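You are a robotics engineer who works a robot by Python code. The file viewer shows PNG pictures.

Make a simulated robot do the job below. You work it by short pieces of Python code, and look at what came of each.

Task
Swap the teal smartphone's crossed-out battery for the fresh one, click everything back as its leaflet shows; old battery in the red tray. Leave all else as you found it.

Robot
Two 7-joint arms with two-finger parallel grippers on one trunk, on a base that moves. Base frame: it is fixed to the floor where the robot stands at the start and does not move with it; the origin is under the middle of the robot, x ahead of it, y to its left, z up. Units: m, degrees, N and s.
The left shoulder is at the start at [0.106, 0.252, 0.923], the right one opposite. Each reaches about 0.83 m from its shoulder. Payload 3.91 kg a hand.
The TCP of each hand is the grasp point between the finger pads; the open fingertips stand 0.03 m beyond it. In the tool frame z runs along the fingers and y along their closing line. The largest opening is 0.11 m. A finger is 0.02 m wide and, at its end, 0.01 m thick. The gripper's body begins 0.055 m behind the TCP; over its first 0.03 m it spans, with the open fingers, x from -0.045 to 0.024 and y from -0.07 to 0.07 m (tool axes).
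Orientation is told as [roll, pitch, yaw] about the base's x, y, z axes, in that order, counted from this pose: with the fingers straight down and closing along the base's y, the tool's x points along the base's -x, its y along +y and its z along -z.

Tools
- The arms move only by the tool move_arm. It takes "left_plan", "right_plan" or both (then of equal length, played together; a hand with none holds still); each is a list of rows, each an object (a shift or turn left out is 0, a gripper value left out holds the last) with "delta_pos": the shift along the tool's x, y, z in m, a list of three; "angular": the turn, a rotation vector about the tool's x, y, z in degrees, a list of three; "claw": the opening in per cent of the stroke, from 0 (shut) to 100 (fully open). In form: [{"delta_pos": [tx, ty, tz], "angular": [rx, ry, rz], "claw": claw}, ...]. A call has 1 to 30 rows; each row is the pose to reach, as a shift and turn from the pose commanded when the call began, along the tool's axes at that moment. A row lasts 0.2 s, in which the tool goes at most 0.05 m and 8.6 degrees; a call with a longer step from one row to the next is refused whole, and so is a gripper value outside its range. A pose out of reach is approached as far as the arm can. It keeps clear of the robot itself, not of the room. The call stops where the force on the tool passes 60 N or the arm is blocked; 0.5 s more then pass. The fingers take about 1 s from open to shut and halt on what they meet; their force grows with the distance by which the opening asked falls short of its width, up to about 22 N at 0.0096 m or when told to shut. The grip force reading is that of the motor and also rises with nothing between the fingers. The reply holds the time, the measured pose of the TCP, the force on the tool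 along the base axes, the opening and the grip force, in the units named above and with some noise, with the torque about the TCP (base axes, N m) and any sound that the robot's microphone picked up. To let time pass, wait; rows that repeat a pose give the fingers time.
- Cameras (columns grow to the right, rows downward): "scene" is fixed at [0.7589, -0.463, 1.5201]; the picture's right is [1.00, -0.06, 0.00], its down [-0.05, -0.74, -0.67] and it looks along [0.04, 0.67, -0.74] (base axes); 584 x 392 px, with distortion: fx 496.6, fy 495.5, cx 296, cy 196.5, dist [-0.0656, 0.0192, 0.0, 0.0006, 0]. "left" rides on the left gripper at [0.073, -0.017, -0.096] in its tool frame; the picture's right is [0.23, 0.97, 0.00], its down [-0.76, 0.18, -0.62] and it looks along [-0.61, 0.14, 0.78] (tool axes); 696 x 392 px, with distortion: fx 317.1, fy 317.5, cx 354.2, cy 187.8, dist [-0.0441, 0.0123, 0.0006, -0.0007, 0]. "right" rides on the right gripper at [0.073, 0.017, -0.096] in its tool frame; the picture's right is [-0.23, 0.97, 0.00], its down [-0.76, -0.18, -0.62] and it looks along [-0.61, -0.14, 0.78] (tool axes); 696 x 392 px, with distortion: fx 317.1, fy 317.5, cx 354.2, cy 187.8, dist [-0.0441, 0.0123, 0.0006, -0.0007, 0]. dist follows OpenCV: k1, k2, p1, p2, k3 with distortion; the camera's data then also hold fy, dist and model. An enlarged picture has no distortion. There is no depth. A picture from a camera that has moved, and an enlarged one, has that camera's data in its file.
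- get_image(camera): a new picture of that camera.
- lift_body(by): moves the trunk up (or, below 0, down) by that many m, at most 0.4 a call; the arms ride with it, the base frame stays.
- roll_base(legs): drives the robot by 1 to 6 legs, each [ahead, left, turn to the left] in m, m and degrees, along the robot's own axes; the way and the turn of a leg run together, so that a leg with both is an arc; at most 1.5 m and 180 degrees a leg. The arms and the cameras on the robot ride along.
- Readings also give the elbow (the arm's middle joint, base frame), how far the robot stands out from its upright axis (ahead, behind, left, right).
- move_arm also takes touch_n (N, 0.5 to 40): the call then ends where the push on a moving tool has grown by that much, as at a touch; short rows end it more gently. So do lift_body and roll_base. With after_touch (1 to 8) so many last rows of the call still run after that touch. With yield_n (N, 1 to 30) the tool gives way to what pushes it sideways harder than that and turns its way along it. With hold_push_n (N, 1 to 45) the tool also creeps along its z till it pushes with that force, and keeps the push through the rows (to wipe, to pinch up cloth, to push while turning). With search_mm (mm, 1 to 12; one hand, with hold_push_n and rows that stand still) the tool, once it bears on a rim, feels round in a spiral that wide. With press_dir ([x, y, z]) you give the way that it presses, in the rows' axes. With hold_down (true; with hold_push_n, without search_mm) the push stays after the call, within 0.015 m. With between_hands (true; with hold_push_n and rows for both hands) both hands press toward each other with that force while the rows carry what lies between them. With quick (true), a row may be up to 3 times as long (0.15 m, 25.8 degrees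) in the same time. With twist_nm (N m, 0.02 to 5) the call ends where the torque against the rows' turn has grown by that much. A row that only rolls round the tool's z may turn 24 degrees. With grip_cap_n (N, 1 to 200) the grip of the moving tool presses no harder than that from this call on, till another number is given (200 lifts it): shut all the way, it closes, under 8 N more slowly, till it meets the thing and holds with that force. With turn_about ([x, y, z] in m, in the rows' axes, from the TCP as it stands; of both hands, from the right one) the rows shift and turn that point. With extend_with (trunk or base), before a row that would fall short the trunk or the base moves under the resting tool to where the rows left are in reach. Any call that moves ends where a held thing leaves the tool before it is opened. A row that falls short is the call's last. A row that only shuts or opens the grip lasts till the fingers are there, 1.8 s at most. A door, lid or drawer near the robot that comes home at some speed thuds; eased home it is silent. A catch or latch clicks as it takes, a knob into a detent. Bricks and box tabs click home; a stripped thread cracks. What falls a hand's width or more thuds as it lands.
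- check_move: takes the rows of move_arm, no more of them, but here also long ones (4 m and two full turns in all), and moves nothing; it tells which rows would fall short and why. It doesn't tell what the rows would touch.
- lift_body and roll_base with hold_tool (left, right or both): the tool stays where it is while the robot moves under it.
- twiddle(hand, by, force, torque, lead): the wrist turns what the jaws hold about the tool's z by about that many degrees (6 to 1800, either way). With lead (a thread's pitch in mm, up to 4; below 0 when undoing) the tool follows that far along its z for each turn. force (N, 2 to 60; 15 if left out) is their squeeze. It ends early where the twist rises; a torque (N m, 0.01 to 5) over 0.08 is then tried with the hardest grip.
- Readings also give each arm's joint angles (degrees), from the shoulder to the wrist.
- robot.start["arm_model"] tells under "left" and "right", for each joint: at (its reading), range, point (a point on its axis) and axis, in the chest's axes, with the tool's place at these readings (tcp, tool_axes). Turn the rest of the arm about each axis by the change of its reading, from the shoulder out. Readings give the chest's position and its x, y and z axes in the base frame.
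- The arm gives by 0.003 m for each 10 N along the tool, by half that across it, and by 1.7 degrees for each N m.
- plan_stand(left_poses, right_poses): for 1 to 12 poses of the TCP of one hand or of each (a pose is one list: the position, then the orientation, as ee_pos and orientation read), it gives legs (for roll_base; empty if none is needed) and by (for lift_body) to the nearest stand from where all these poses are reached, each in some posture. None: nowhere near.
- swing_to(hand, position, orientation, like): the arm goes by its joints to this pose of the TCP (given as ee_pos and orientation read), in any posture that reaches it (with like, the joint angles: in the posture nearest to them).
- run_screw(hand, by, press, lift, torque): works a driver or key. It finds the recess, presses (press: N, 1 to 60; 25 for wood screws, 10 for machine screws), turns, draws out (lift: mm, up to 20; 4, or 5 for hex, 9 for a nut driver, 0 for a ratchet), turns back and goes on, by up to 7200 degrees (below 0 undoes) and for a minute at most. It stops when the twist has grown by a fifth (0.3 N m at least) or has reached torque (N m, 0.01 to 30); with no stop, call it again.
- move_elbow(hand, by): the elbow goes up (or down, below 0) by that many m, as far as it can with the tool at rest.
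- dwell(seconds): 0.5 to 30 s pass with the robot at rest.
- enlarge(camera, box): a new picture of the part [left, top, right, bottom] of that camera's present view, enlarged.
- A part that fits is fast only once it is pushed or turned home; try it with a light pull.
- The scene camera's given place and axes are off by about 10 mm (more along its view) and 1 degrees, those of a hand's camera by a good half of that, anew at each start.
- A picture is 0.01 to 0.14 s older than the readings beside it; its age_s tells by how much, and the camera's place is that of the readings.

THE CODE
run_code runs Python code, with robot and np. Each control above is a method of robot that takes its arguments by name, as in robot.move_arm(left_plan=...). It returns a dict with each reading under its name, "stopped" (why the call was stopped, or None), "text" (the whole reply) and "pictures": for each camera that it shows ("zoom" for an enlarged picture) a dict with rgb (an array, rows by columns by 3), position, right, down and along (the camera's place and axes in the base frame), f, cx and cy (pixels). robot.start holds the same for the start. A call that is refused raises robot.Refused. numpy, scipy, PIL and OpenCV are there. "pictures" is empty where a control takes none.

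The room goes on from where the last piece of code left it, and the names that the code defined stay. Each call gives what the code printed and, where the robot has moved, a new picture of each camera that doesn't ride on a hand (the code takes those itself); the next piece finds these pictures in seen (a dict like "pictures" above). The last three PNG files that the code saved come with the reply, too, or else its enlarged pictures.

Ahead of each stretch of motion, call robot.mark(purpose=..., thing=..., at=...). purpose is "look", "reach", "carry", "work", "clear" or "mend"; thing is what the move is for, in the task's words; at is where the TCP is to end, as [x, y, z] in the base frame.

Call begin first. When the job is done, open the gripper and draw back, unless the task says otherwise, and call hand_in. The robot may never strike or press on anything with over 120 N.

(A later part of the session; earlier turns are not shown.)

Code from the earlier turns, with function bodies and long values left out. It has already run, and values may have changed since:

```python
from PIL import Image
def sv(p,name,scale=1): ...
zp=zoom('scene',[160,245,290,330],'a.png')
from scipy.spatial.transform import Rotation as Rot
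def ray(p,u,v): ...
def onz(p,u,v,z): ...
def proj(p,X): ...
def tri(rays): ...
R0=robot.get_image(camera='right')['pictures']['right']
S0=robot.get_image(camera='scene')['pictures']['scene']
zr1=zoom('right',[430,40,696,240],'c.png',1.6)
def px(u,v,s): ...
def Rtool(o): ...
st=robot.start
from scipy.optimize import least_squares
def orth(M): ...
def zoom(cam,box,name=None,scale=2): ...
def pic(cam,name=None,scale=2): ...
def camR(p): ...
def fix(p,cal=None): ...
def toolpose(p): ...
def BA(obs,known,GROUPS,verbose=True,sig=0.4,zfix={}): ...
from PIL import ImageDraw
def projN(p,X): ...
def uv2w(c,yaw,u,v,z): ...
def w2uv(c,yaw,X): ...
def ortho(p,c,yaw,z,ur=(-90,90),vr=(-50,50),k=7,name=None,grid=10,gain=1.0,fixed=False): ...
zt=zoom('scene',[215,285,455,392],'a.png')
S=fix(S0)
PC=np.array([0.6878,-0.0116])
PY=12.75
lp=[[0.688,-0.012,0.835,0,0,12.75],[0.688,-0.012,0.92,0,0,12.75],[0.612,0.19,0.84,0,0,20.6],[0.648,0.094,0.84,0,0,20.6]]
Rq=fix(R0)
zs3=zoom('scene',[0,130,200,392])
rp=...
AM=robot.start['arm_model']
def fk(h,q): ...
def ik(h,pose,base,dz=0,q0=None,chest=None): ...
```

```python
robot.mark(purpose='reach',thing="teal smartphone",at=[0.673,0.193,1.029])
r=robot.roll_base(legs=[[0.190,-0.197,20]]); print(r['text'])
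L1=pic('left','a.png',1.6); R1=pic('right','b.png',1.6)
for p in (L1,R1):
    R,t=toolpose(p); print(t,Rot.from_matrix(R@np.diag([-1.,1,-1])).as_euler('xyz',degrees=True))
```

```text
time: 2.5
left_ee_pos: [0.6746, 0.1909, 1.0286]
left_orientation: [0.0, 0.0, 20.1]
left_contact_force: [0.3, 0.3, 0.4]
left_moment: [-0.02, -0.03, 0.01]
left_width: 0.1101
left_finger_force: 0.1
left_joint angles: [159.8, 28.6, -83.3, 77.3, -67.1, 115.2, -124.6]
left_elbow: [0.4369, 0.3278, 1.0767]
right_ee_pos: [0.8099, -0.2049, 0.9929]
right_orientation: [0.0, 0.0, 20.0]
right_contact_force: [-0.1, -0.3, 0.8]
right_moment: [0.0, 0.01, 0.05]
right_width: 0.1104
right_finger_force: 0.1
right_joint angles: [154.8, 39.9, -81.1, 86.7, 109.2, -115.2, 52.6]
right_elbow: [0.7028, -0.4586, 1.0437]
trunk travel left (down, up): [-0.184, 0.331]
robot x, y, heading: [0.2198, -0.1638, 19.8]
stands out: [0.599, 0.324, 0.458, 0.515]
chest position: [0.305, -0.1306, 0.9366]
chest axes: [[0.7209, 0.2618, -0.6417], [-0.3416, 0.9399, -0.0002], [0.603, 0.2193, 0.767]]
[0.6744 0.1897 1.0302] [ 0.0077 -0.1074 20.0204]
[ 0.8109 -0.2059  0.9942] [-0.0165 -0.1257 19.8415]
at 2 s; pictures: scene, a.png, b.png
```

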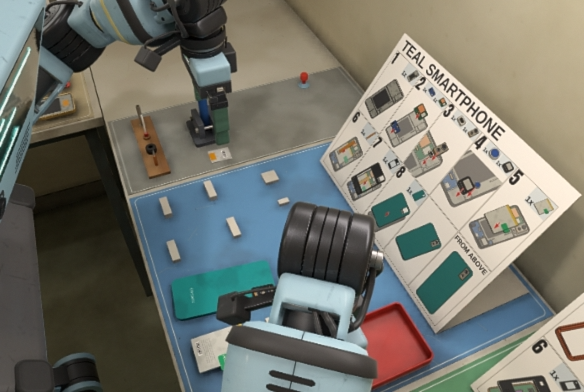

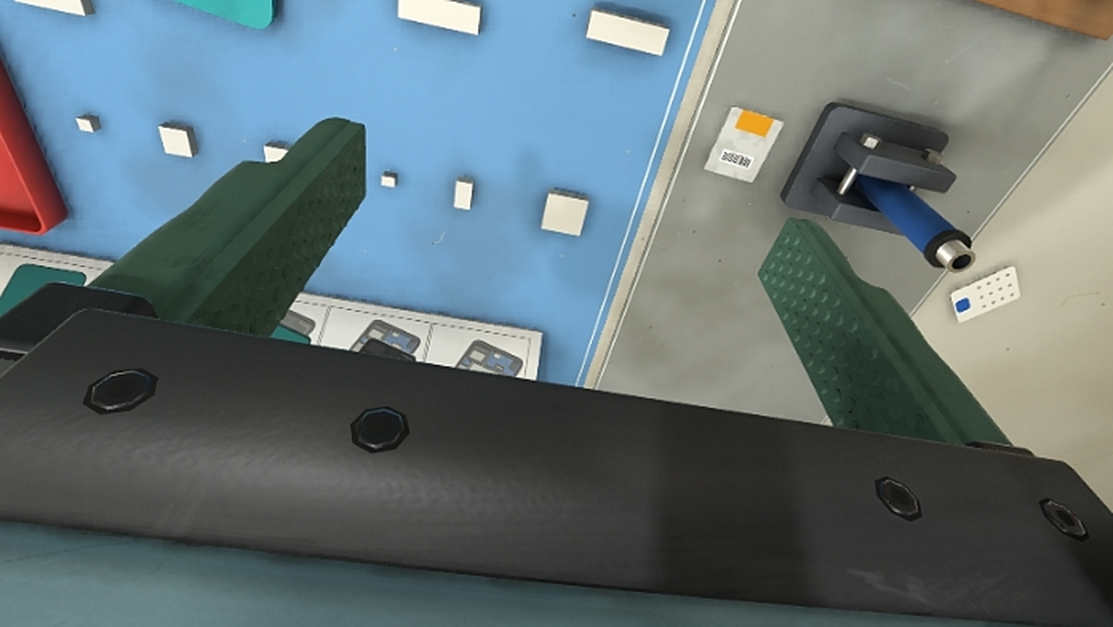

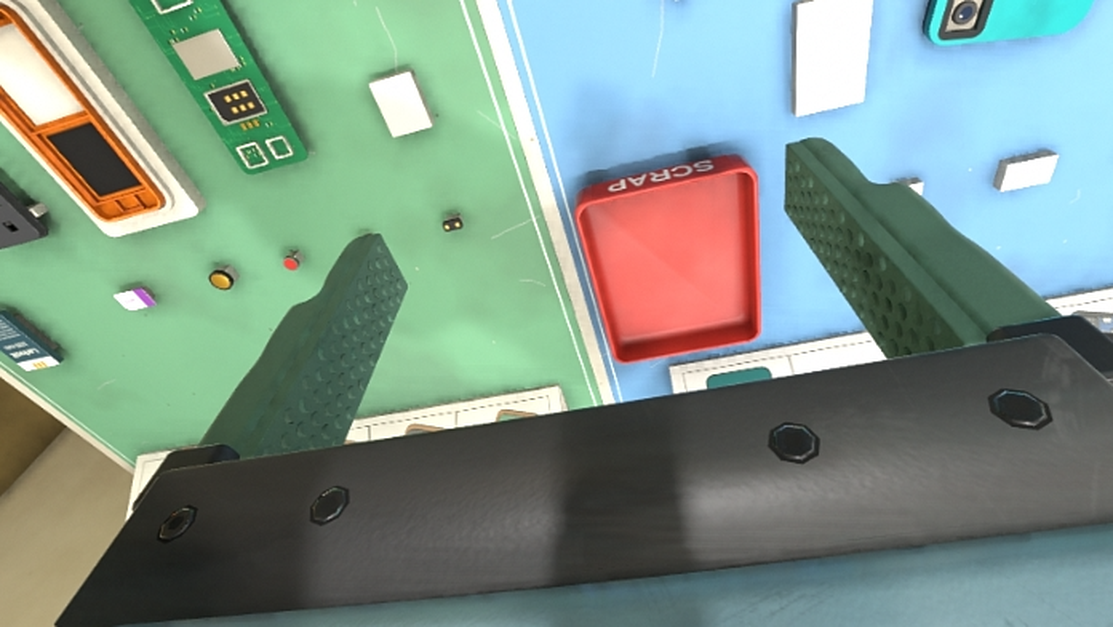

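```python
from scipy.spatial.transform import Slerp
CMD={'left':np.array([0.6745,0.1905,1.029,0,0,20.0]),'right':np.array([0.8102,-0.2052,0.993,0,0,20.0])}
CLAW={'left':100.,'right':100.}
LOG=[]
def torow(h,pose,claw=None):
    R0_=Rtool(CMD[h][3:]); R1_=Rtool(pose[3:])
    d={'delta_pos':[float(x) for x in R0_.T@(np.array(pose[:3])-CMD[h][:3])],'angular':[float(x) for x in Rot.from_matrix(R0_.T@R1_).as_rotvec(degrees=True)]}
    if claw is not None: d['claw']=float(claw)
    return d
def curve(h,wps,rad=0.025):
    P=[CMD[h].copy()]+[np.array(w,float) for w in wps]
    W=np.array([1,1,1,.005,.005,.005]); pts=[P[0]]
    for i in range(1,len(P)-1):
        a,b,c=P[i-1],P[i],P[i+1]; la,lc=np.linalg.norm((b-a)*W),np.linalg.norm((c-b)*W)
        ra,rc=min(rad,la*.5),min(rad,lc*.5); A=b+(a-b)*ra/la; C=b+(c-b)*rc/lc
        pts+=[(1-t)**2*A+2*t*(1-t)*b+t*t*C for t in np.linspace(0,1,9)]
    pts.append(P[-1]); pts=np.array(pts)
    s=np.concatenate([[0],np.cumsum(np.linalg.norm(np.diff(pts,axis=0)*W,axis=1)+1e-9)])
    return pts,s
def sample(pts,s,n,ease=True):
    t=np.arange(1,n+1)/n
    if ease: t=0.35*t+0.65*(3*t*t-2*t**3)
    return np.stack([np.interp(t*s[-1],s,pts[:,k]) for k in range(6)],1)
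def brief(r,hs=('left','right')):
    for h in hs:
        print(h,'t',r.get('time'),'pos',r[h+'_ee_pos'],r[h+'_orientation'],'F',r[h+'_contact_force'],'M',r[h+'_moment'],'w',r[h+'_width'],'ff',r[h+'_finger_force'],'| cmd',CMD[h])
    ex=[l for l in r['text'].split('\n') if not l.startswith(('left_','right_','time','trunk','robot x','stands','chest'))]
    if ex or r['stopped']: print('  >>',r['stopped'],ex)
def go(left=None,right=None,lclaw=None,rclaw=None,step=0.03,n=None,ease=True,hold=0,rad=0.025,quiet=False,**kw):
    W={h:w for h,w in (('left',left),('right',right)) if w is not None}; CL={'left':lclaw,'right':rclaw}
    cs={h:curve(h,w,rad) for h,w in W.items()}
    n=n or max(1,int(np.ceil(max(c[1][-1] for c in cs.values())/step)))
    plans={}
    for h in W:
        ps=list(sample(*cs[h],n,ease)); ps+=[ps[-1]]*hold
        plans[h+'_plan']=[torow(h,p,CL[h]) for p in ps]
    r=robot.move_arm(**plans,**kw); LOG.append(r)
    for h in W:
        if r['stopped']:
            pts,s=cs[h]; d=sample(pts,s,2000,False); m=np.array(r[h+'_ee_pos'])
            CMD[h]=d[np.argmin(np.linalg.norm(d[:,:3]-m,axis=1))]
        else: CMD[h]=np.array(W[h][-1],float)
        if CL[h] is not None: CLAW[h]=CL[h]
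    if not quiet: brief(r,list(W))
    return r
robot.mark(purpose='reach',thing="smartphone's back cover",at=[PC[0],PC[1],0.834])
r=go(left=[[PC[0],PC[1],0.89,0,0,PY]],right=[[0.77,-0.34,0.92,0,0,20]],lclaw=82)
print(r['text']); print(r['pictures'].keys())
L2=pic('left','a.png',2)
R,t=toolpose(L2); print(t,Rot.from_matrix(R@np.diag([-1.,1,-1])).as_euler('xyz',degrees=True))
ortho(L2,PC,PY,0.8109,name='b.png')
```

```text
left t 4.7 pos [0.6875, -0.0137, 0.8906] [0.2, 0.2, 12.9] F [0.1, 0.7, 0.5] M [0.0, 0.0, -0.02] w 0.09 ff 0.1 | cmd [ 0.6878 -0.0116  0.89    0.      0.     12.75  ]
right t 4.7 pos [0.7715, -0.3408, 0.9194] [0.0, 0.0, 20.0] F [0.0, 0.0, -0.6] M [0.01, -0.01, 0.0] w 0.1104 ff 0.0 | cmd [ 0.77 -0.34  0.92  0.    0.   20.  ]
  >> None ["left joints allow a turn about the tool's z of: [70.0, -280.0]", "right joints allow a turn about the tool's z of: [120.0, -220.0]"]
time: 4.7
left_ee_pos: [0.6875, -0.0137, 0.8906]
left_orientation: [0.2, 0.2, 12.9]
left_contact_force: [0.1, 0.7, 0.5]
left_moment: [0.0, 0.0, -0.02]
left_width: 0.09
left_finger_force: 0.1
left_joint angles: [149.9, 9.5, -87.1, 89.5, -70.1, 96.4, -105.6]
left_elbow: [0.5192, 0.2393, 1.0379]
right_ee_pos: [0.7715, -0.3408, 0.9194]
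right_orientation: [0.0, 0.0, 20.0]
right_contact_force: [0.0, 0.0, -0.6]
right_moment: [0.01, -0.01, 0.0]
right_width: 0.1104
right_finger_force: 0.0
right_joint angles: [148.8, 66.9, -78.8, 111.3, 108.3, -113.3, 48.9]
right_elbow: [0.6471, -0.591, 0.9786]
left joints allow a turn about the tool's z of: [70.0, -280.0]
right joints allow a turn about the tool's z of: [120.0, -220.0]
trunk travel left (down, up): [-0.184, 0.331]
robot x, y, heading: [0.2202, -0.1641, 19.8]
stands out: [0.537, 0.324, 0.335, 0.618]
chest position: [0.3047, -0.1314, 0.936]
chest axes: [[0.7204, 0.2619, -0.6422], [-0.3418, 0.9398, -0.0001], [0.6035, 0.2196, 0.7665]]
dict_keys([])
[ 0.6881 -0.0134  0.892 ] [ 0.2264  0.1195 13.0113]
at 5 s; pictures: scene, a.png, b.png
```

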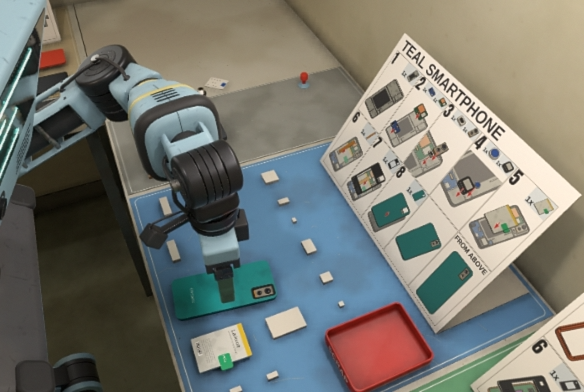

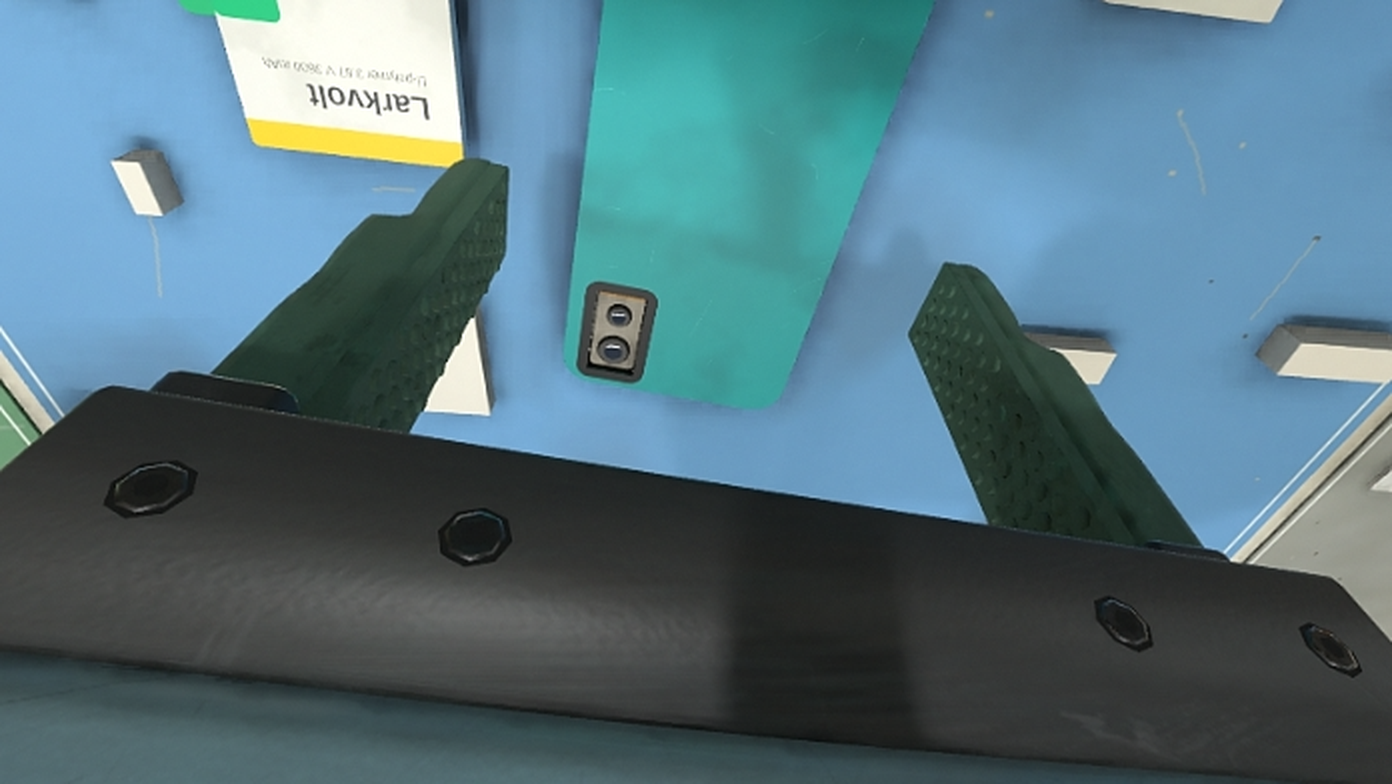

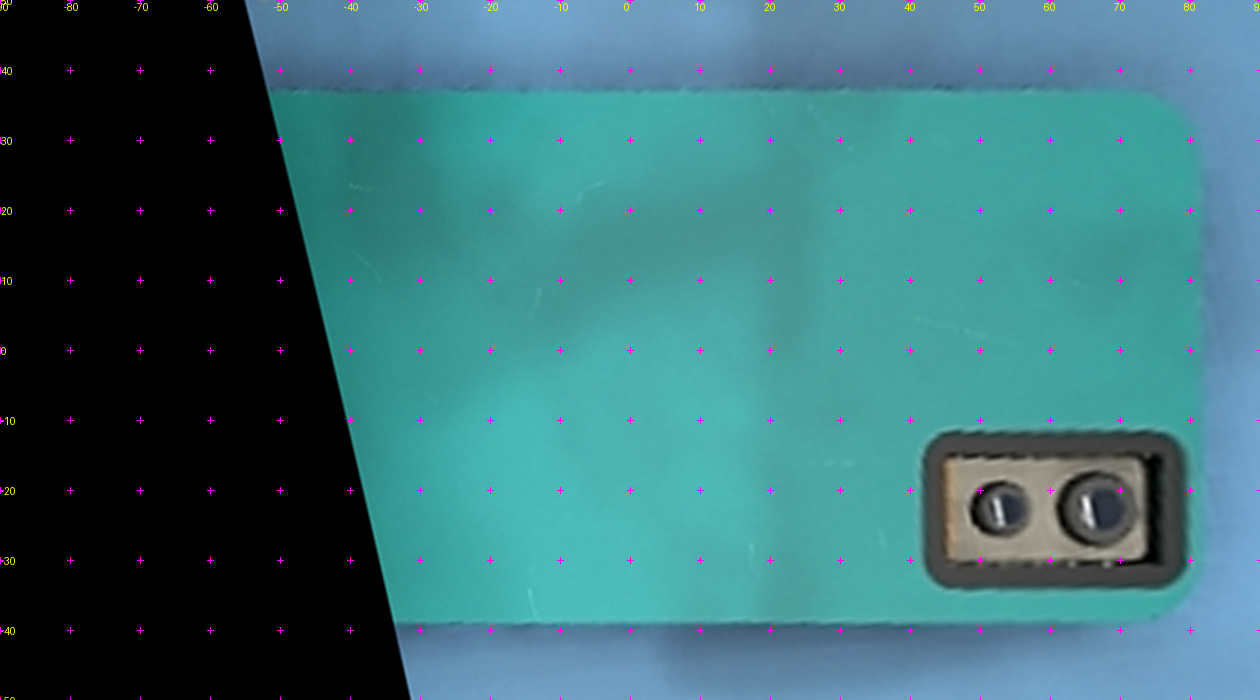

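```python
def ppose(p):
    R,t=toolpose(p); return np.concatenate([t,Rot.from_matrix(R@np.diag([-1.,1,-1])).as_euler('xyz',degrees=True)])
def brief(r,hs=('left','right')):
    for h in hs:
        print(h,'t',r.get('time'),'pos',r[h+'_ee_pos'],r[h+'_orientation'],'F',r[h+'_contact_force'],'M',r[h+'_moment'],'w',r[h+'_width'],'ff',r[h+'_finger_force'],'| cmd',CMD[h])
    ex=[l for l in r['text'].split('\n') if not l.startswith(('left_','right_','time','trunk','robot x','stands','chest','left joints','right joints'))]
    if ex or r['stopped']: print('  >>',r['stopped'],ex)
def zoomw(cam,P0,pts,name=None,scale=2,pad=2):
    m=projN(fix(P0),np.array(pts)); H,W=P0['rgb'].shape[:2]
    return zoom(cam,[max(0,m[:,0].min()-pad),max(0,m[:,1].min()-pad),min(W,m[:,0].max()+pad),min(H,m[:,1].max()+pad)],name,scale)
def rectpts(c,yaw,z,ur,vr): return uv2w(c,yaw,np.array([ur[0],ur[0],ur[1],ur[1]])/1000,np.array([vr[0],vr[1],vr[0],vr[1]])/1000,z)
L2z=zoom('left',[270,0,480,215])
CMD['left']=ppose(L2)
r=go(left=[[0.6875,-0.0125,0.8354,0,0,PY]],step=0.015)
L3=pic('left','a.png',2); print(ppose(L3))
ortho(L3,PC,PY,0.8109,name='b.png')
S3=zoomw('scene',S0,rectpts(PC,PY,.81,(-60,85),(-55,40)))
ortho(S3,PC,PY,0.8109,vr=(-60,40),name='c.png')
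```

```text
left t 5.9 pos [0.6874, -0.0106, 0.8341] [-0.1, -0.2, 12.4] F [0.5, -0.3, 0.2] M [0.02, 0.02, 0.0] w 0.09 ff 0.2 | cmd [ 0.6875 -0.0125  0.8354  0.      0.     12.75  ]
[ 0.6879 -0.0125  0.8346 -0.0249 -0.3456 12.4755]
at 6 s; pictures: scene, a.png, b.png, c.png
```

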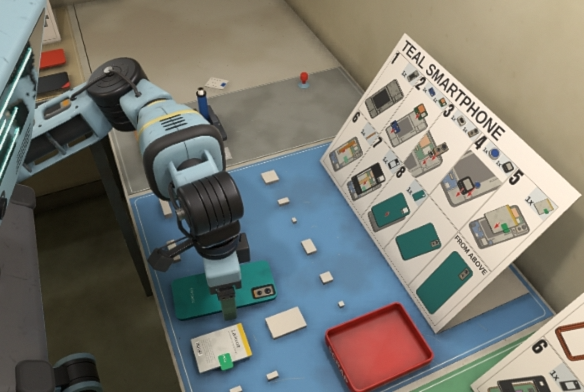

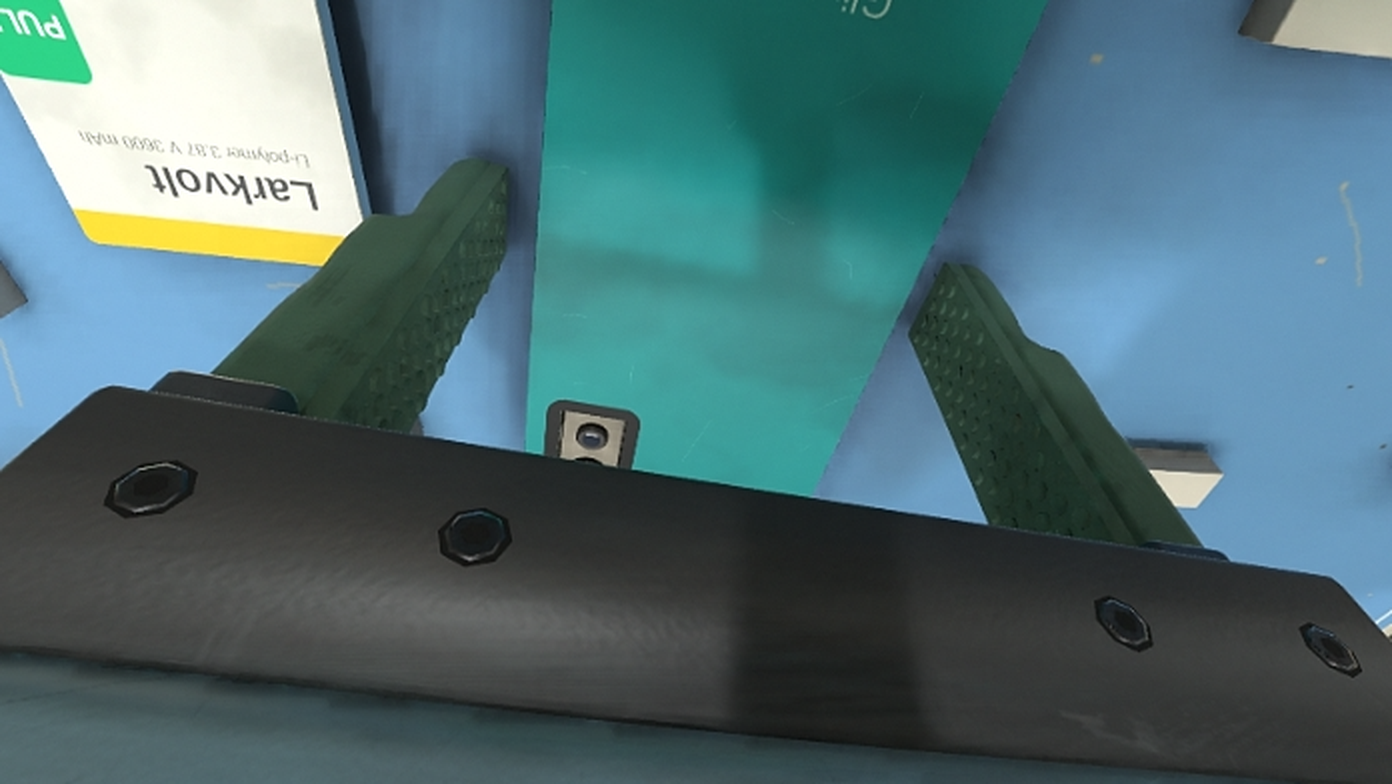

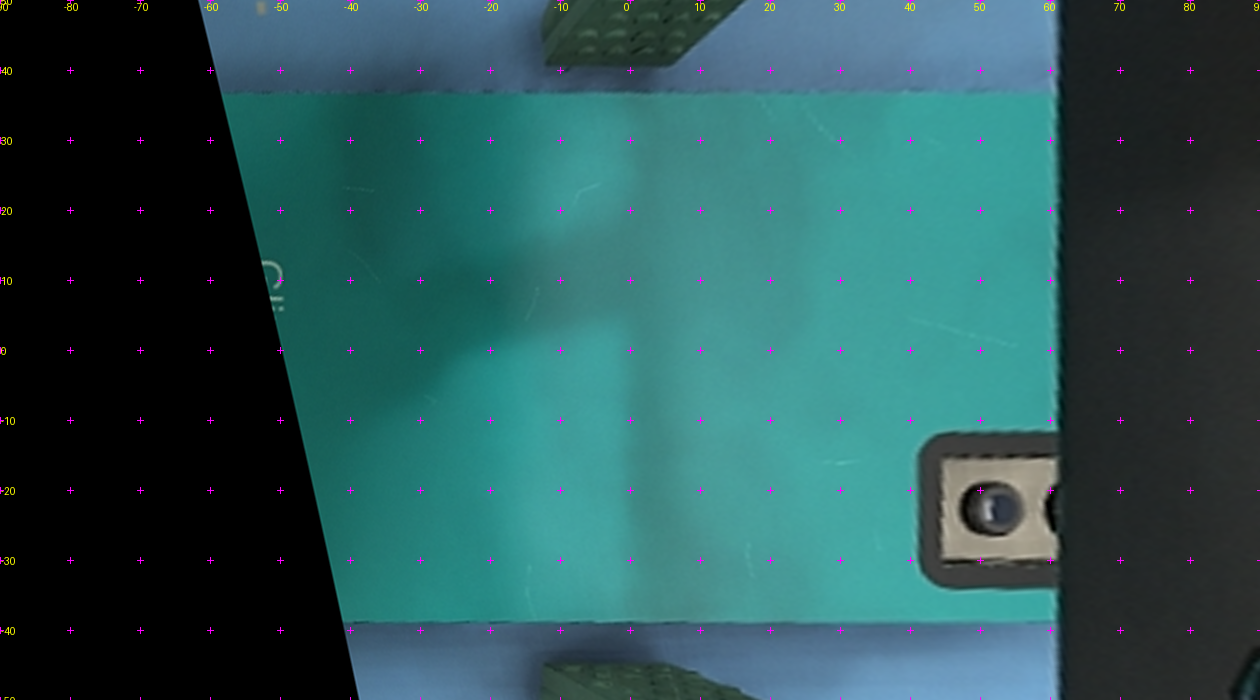

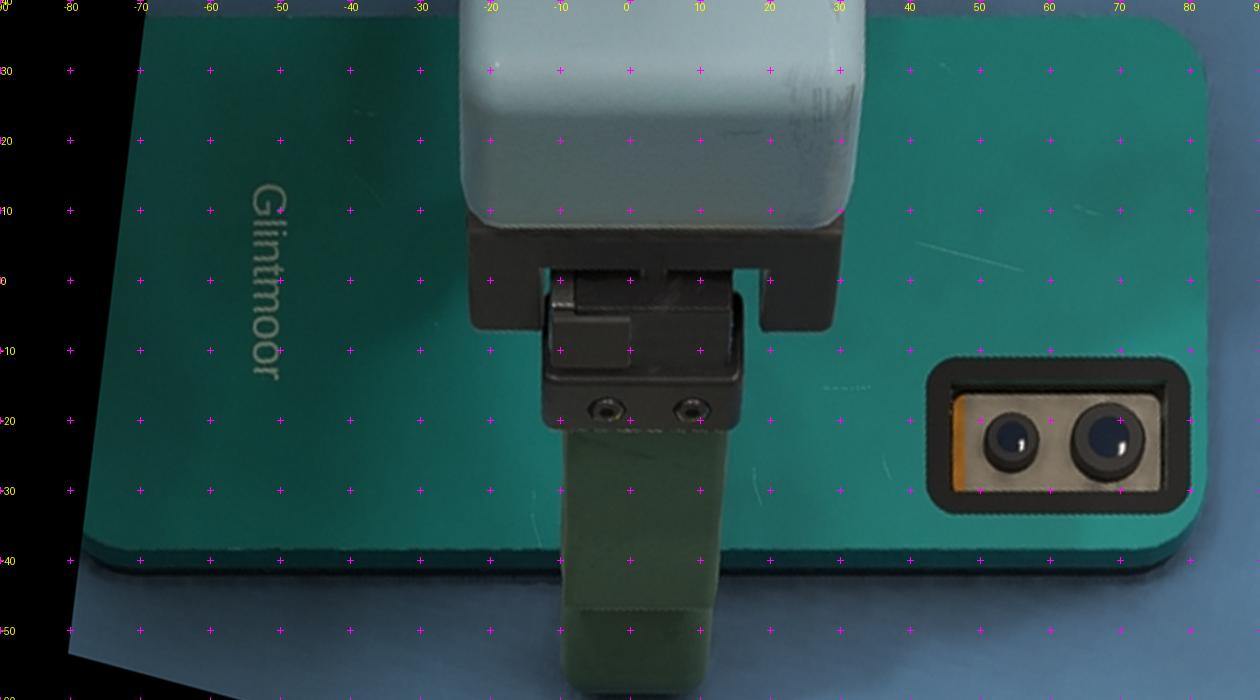

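```python
def rel(h,du=0,dv=0,dz=0,dr=0,dp=0,dyaw=0):
    c=CMD[h].copy(); a=np.radians(c[5])
    return c+np.array([(du*np.cos(a)-dv*np.sin(a))/1000,(du*np.sin(a)+dv*np.cos(a))/1000,dz/1000,dr,dp,dyaw])
CMD['left']=np.array([0.6878,-0.0123,0.8347,-0.03,-0.25,12.5])
robot.mark(purpose='reach',thing="smartphone's back cover",at=[0.6876,-0.0124,0.8347])
r=go(left=[[0.6876,-0.0124,0.8347,0,0,PY]],lclaw=58,n=1,hold=2)
L4=pic('left'); L4z=zoom('left',[240,0,540,250]); print(ppose(L4))
robot.mark(purpose='work',thing="smartphone's back cover",at=[0.6876,-0.0124,0.843])
r=go(left=[rel('left',dz=8)],n=4,hold=2)
L5=pic('left','a.png',1.6); print(ppose(L5))
S5=zoom('scene',[160,245,290,330],'b.png')
```

```text
left t 6.6 pos [0.6876, -0.0107, 0.8343] [0.1, 0.1, 12.7] F [-1.0, 0.1, -0.3] M [-0.01, -0.07, 0.0] w 0.076 ff 22.1 | cmd [ 0.6876 -0.0124  0.8347  0.      0.     12.75  ]
[ 0.6876 -0.0127  0.8342 -0.0739  0.07   12.9554]
left t 7.9 pos [0.6874, -0.0117, 0.8429] [0.0, 0.3, 12.8] F [-0.6, 0.6, 1.0] M [-0.02, -0.01, -0.01] w 0.0761 ff 0.2 | cmd [ 0.6876 -0.0124  0.8427  0.      0.     12.75  ]
[ 0.6883 -0.0113  0.8422  0.0669  0.152  12.9742]
at 8 s; pictures: scene, a.png, b.png
```

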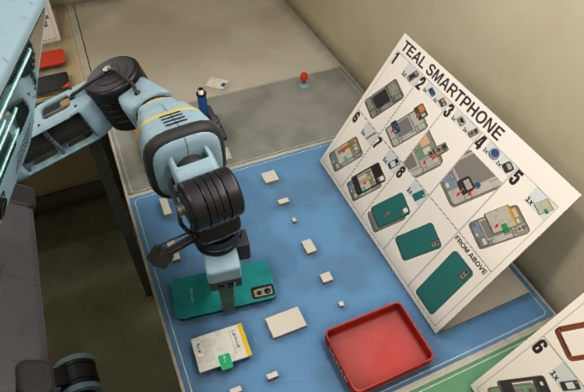

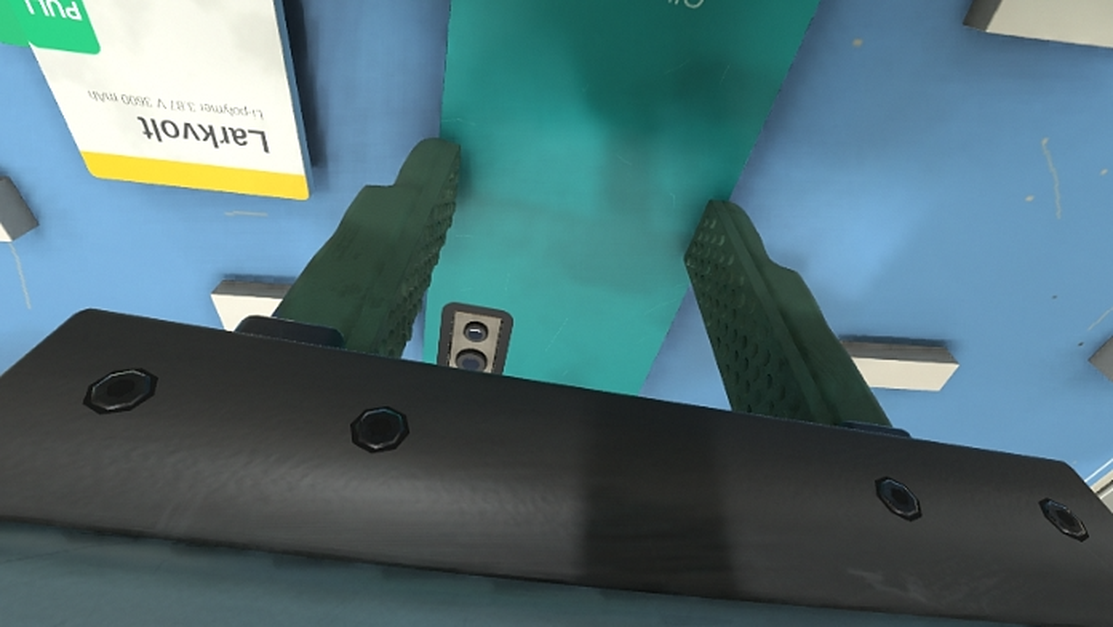

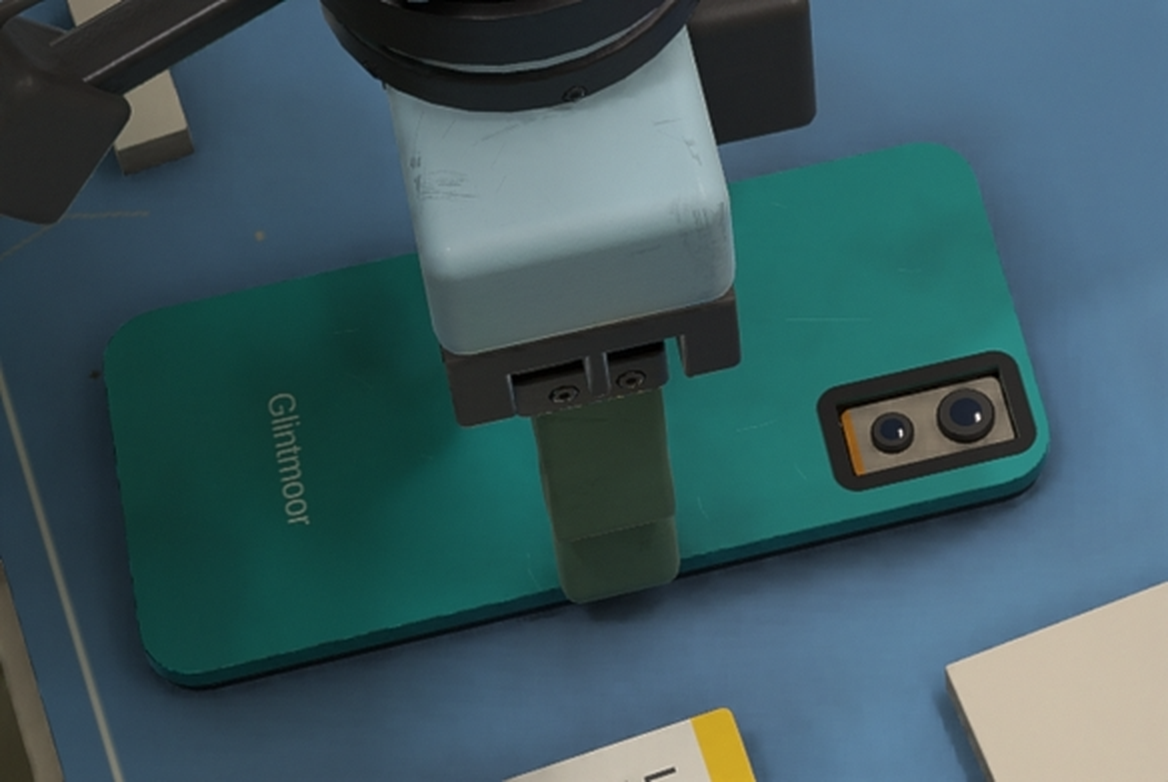

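```python
print(LOG[-1]['text']); print(LOG[-2]['text'])
sv(L4z,'a.png',2)
L5z=zoom('left',[240,0,540,250],'b.png')
ortho(S5,PC,PY,0.8109,name='c.png')
```

```text
time: 7.9
left_ee_pos: [0.6874, -0.0117, 0.8429]
left_orientation: [0.0, 0.3, 12.8]
left_contact_force: [-0.6, 0.6, 1.0]
left_mean force: [0.35, -0.52, -0.6]
left_moment: [-0.02, -0.01, -0.01]
left_width: 0.0761
left_finger_force: 0.2
left_joint angles: [145.4, 10.5, -89.5, 93.3, -74.4, 92.6, -103.9]
left_elbow: [0.5253, 0.247, 1.0094]
right_ee_pos: [0.7715, -0.3412, 0.9193]
right_orientation: [0.0, 0.0, 20.0]
right_contact_force: [0.1, -0.6, -0.2]
right_mean force: [-0.19, 0.03, 0.18]
right_moment: [0.01, 0.05, -0.01]
right_width: 0.1104
right_finger_force: 0.0
right_joint angles: [148.8, 66.9, -78.8, 111.3, 108.3, -113.4, 48.9]
right_elbow: [0.6471, -0.591, 0.9786]
left joints allow a turn about the tool's z of: [70.0, -290.0]
trunk travel left (down, up): [-0.184, 0.331]
robot x, y, heading: [0.2202, -0.1641, 19.8]
stands out: [0.538, 0.324, 0.337, 0.618]
chest position: [0.3046, -0.1315, 0.9361]
chest axes: [[0.7205, 0.2619, -0.6421], [-0.3417, 0.9398, 0.0], [0.6035, 0.2194, 0.7666]]
time: 6.6
left_ee_pos: [0.6876, -0.0107, 0.8343]
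left_orientation: [0.1, 0.1, 12.7]
left_contact_force: [-1.0, 0.1, -0.3]
left_mean force: [-0.29, 0.5, 0.44]
left_moment: [-0.01, -0.07, 0.0]
left_width: 0.076
left_finger_force: 22.1
left_joint angles: [144.8, 10.6, -90.1, 93.8, -75.2, 91.7, -103.7]
left_elbow: [0.5242, 0.2534, 1.0076]
right_ee_pos: [0.7715, -0.3412, 0.9193]
right_orientation: [0.0, 0.0, 20.0]
right_contact_force: [0.6, -0.6, -0.2]
right_mean force: [0.06, 0.07, -0.36]
right_moment: [0.0, -0.03, 0.01]
right_width: 0.1104
right_finger_force: 0.1
right_joint angles: [148.7, 66.9, -78.8, 111.3, 108.3, -113.4, 48.9]
right_elbow: [0.6471, -0.591, 0.9786]
left joints allow a turn about the tool's z of: [70.0, -290.0]
trunk travel left (down, up): [-0.184, 0.331]
robot x, y, heading: [0.2202, -0.1641, 19.8]
stands out: [0.538, 0.324, 0.337, 0.618]
chest position: [0.3047, -0.1315, 0.936]
chest axes: [[0.7205, 0.2619, -0.6421], [-0.3417, 0.9398, 0.0], [0.6035, 0.2194, 0.7666]]
at 8 s; pictures: a.png, b.png, c.png
```

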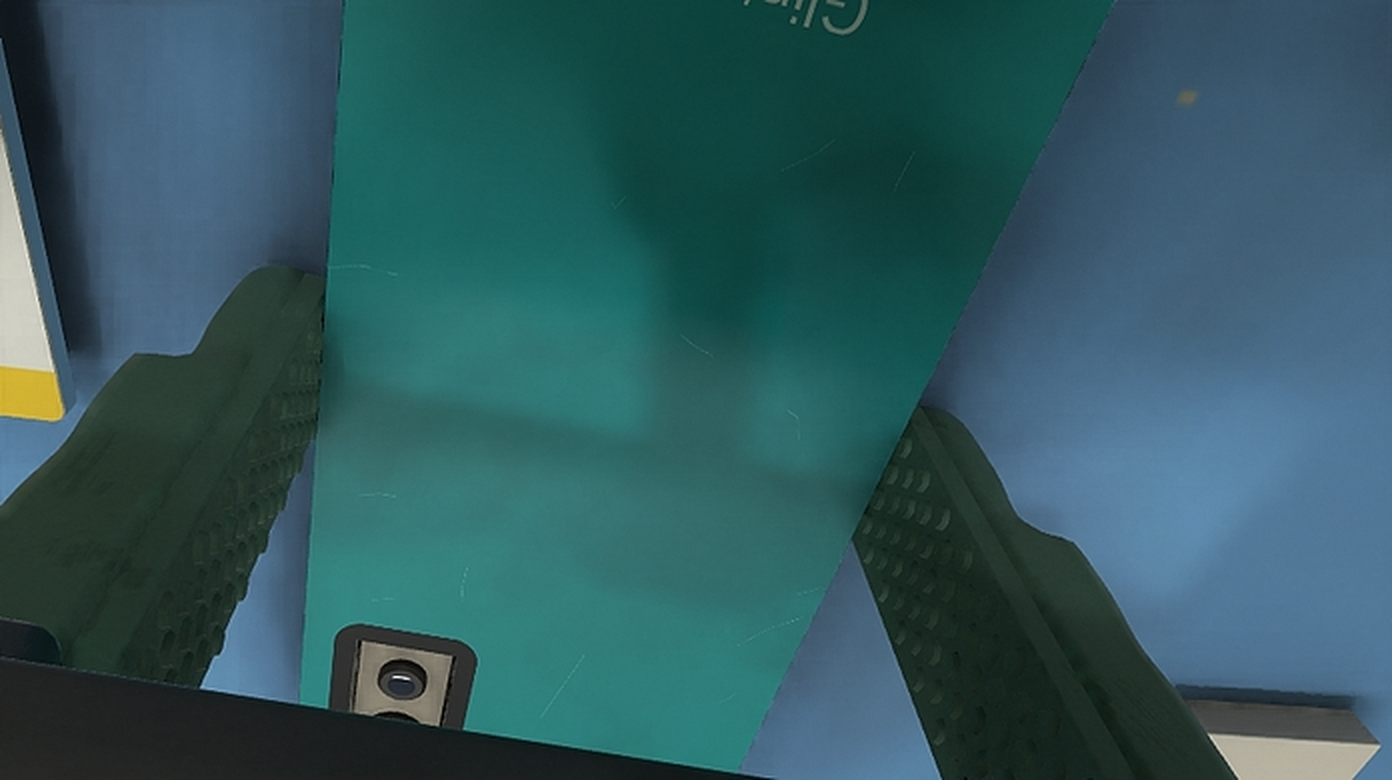

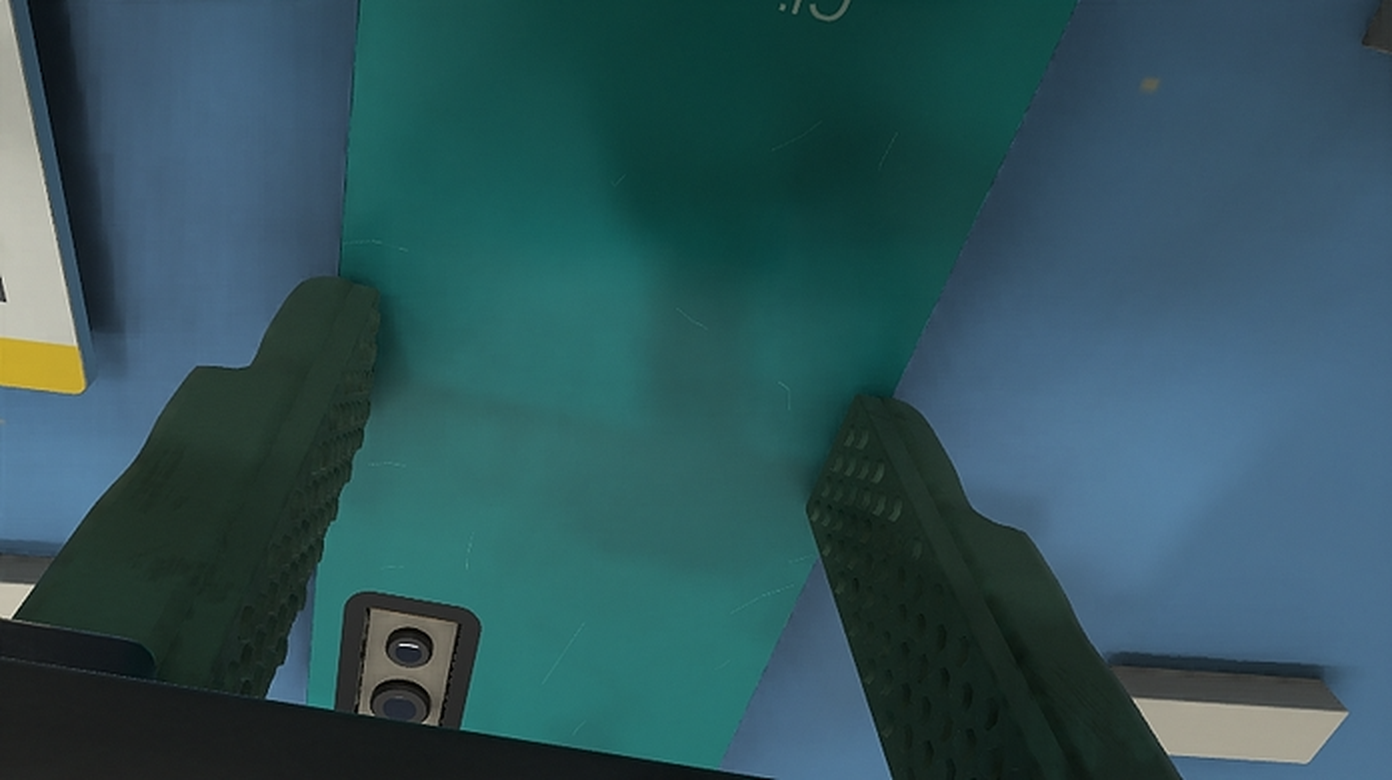

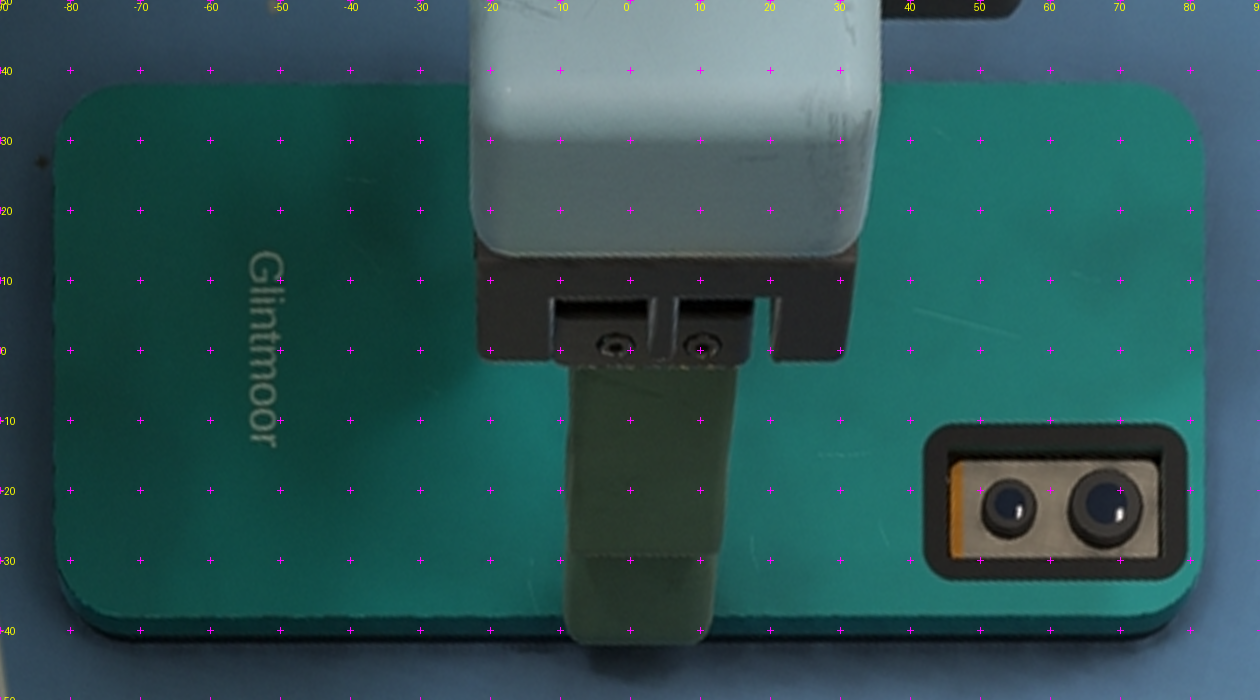

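```python
def crop(p,box,k,name=None,marks=(),gain=1.0):
    x0,y0,x1,y1=box
    im=p['rgb'][y0:y1,x0:x1]
    if gain!=1: im=(255*(im/255.)**(1/gain)).astype(np.uint8)
    I=Image.fromarray(im).resize(((x1-x0)*k,(y1-y0)*k),Image.BICUBIC); d=ImageDraw.Draw(I)
    for m in marks:
        x,y=(m[0]-x0+.5)*k,(m[1]-y0+.5)*k; d.ellipse([x-1.5,y-1.5,x+1.5,y+1.5],fill=(255,0,0))
    if name: I.save(name)
    return I
def fmarks(p,w,zs=(30,29,28,27,26,25,24,23,22,20,15)):
    R,t=toolpose(p)
    return projN(fix(p),np.array([t+R@np.array([x,s*w/2,z/1000]) for x in (-.0097,.0097) for s in (-1,1) for z in zs]))
def hcat(ims,name):
    W=sum(i.width for i in ims);H=max(i.height for i in ims);o=Image.new('RGB',(W,H));x=0
    for i in ims:o.paste(i,(x,0));x+=i.width
    o.save(name)
hcat([crop(L4z,(125,125,185,230),7,marks=fmarks(L4z,.076),gain=1.8),crop(L4z,(410,190,490,295),7,marks=fmarks(L4z,.076),gain=1.8)],'a.png')
hcat([crop(L5z,(150,125,210,230),7,marks=fmarks(L5z,.0638),gain=1.8),crop(L5z,(385,185,465,290),7,marks=fmarks(L5z,.0638),gain=1.8)],'b.png')
zf=zoom('left',[240,60,380,170]); crop(zf,(0,0,696,390),2,'c.png',gain=1.8)
```

```text
at 8 s; pictures: a.png, b.png, c.png
```

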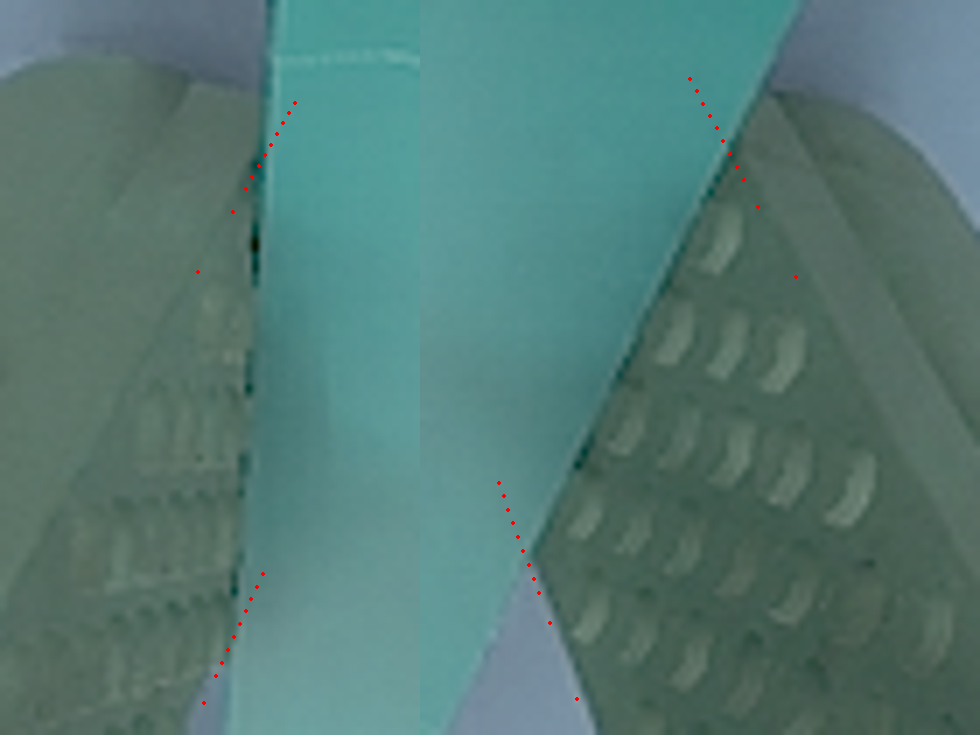

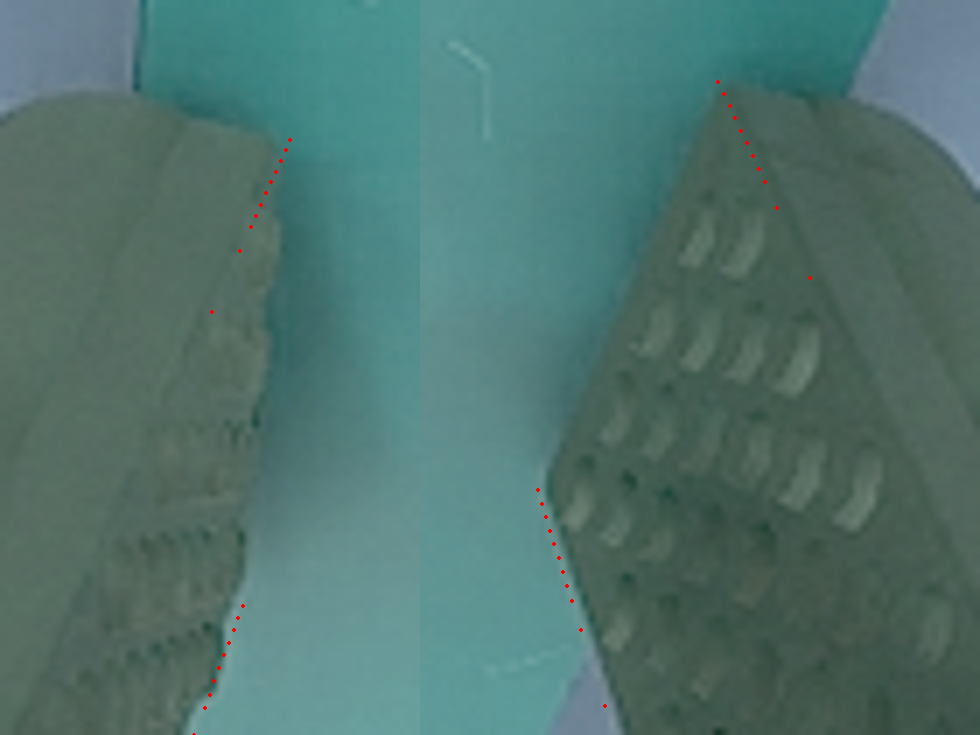

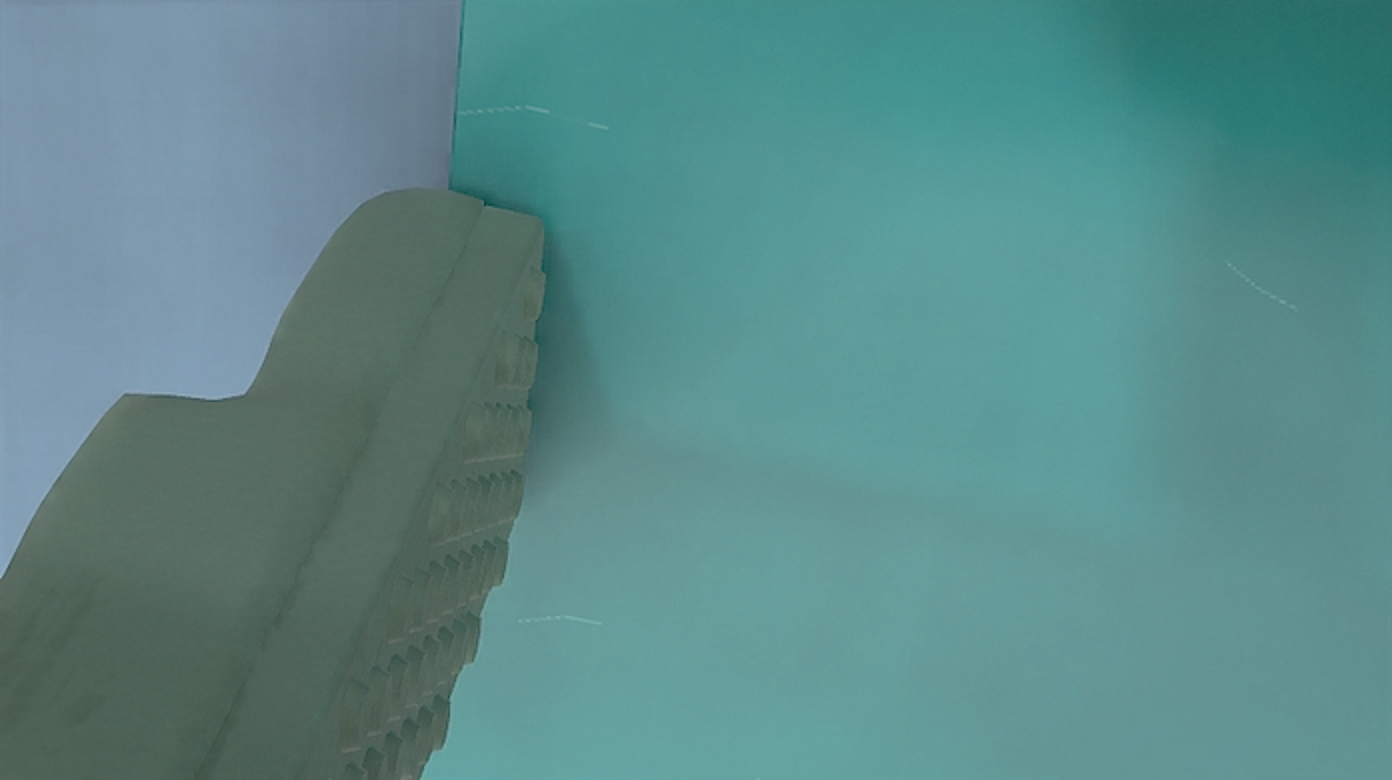

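```python
robot.mark(purpose='mend',thing="smartphone's back cover",at=[0.6872,-0.0122,0.8337])
r=go(left=[rel('left',du=-0.4,dv=0.2,dz=1)],lclaw=80,n=2)
r=go(left=[rel('left',dz=-10)],lclaw=80,n=2)
L6=pic('left'); print(ppose(L6))
r=go(left=[rel('left')],lclaw=55,n=1,hold=2); print(r.get('left_mean force'))
L7z=zoom('left',[240,0,540,250]); print(ppose(L7z))
S7=zoom('scene',[160,245,290,330])
robot.mark(purpose='work',thing="smartphone's back cover",at=[0.6872,-0.0122,0.837])
r=go(left=[rel('left',dz=3.5)],lclaw=55,n=2,hold=3); print(r.get('left_mean force'))
L8z=zoom('left',[240,0,540,250],'a.png'); print(ppose(L8z))
S8=zoom('scene',[160,245,290,330])
ortho(S7,PC,PY,0.8109,name='b.png');ortho(S8,PC,PY,0.8109,name='c.png')
```

```text
left t 8.9 pos [0.6875, -0.0113, 0.8429] [-0.3, 0.4, 12.9] F [-0.2, -0.2, 0.2] M [-0.01, -0.02, 0.0] w 0.088 ff 0.0 | cmd [ 0.6872 -0.0123  0.8437  0.      0.     12.75  ]
left t 9.7 pos [0.6863, -0.0121, 0.8331] [-0.3, 0.3, 12.9] F [1.3, 0.7, -0.3] M [0.04, 0.01, 0.01] w 0.088 ff 0.1 | cmd [ 0.6872 -0.0123  0.8337  0.      0.     12.75  ]
[ 0.6872 -0.0111  0.8329 -0.4202  0.3441 12.8876]
left t 10.6 pos [0.6874, -0.0115, 0.8328] [-0.3, 0.3, 12.9] F [-0.9, 0.6, -0.1] M [0.02, 0.02, -0.02] w 0.0758 ff 22.7 | cmd [ 0.6872 -0.0123  0.8337  0.      0.     12.75  ]
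[0.18, 0.31, 0.14]
[ 0.6873 -0.0115  0.8335 -0.2476  0.2329 13.0036]
left t 11.7 pos [0.6859, -0.0107, 0.8373] [-0.5, 0.4, 12.9] F [-0.5, 0.4, -1.5] M [0.03, 0.0, -0.02] w 0.0758 ff 22.2 | cmd [ 0.6872 -0.0123  0.8372  0.      0.     12.75  ]
[0.01, 0.17, -1.43]
[ 0.6874 -0.0117  0.8358 -0.4103  0.3138 12.8821]
at 12 s; pictures: scene, a.png, b.png, c.png
```

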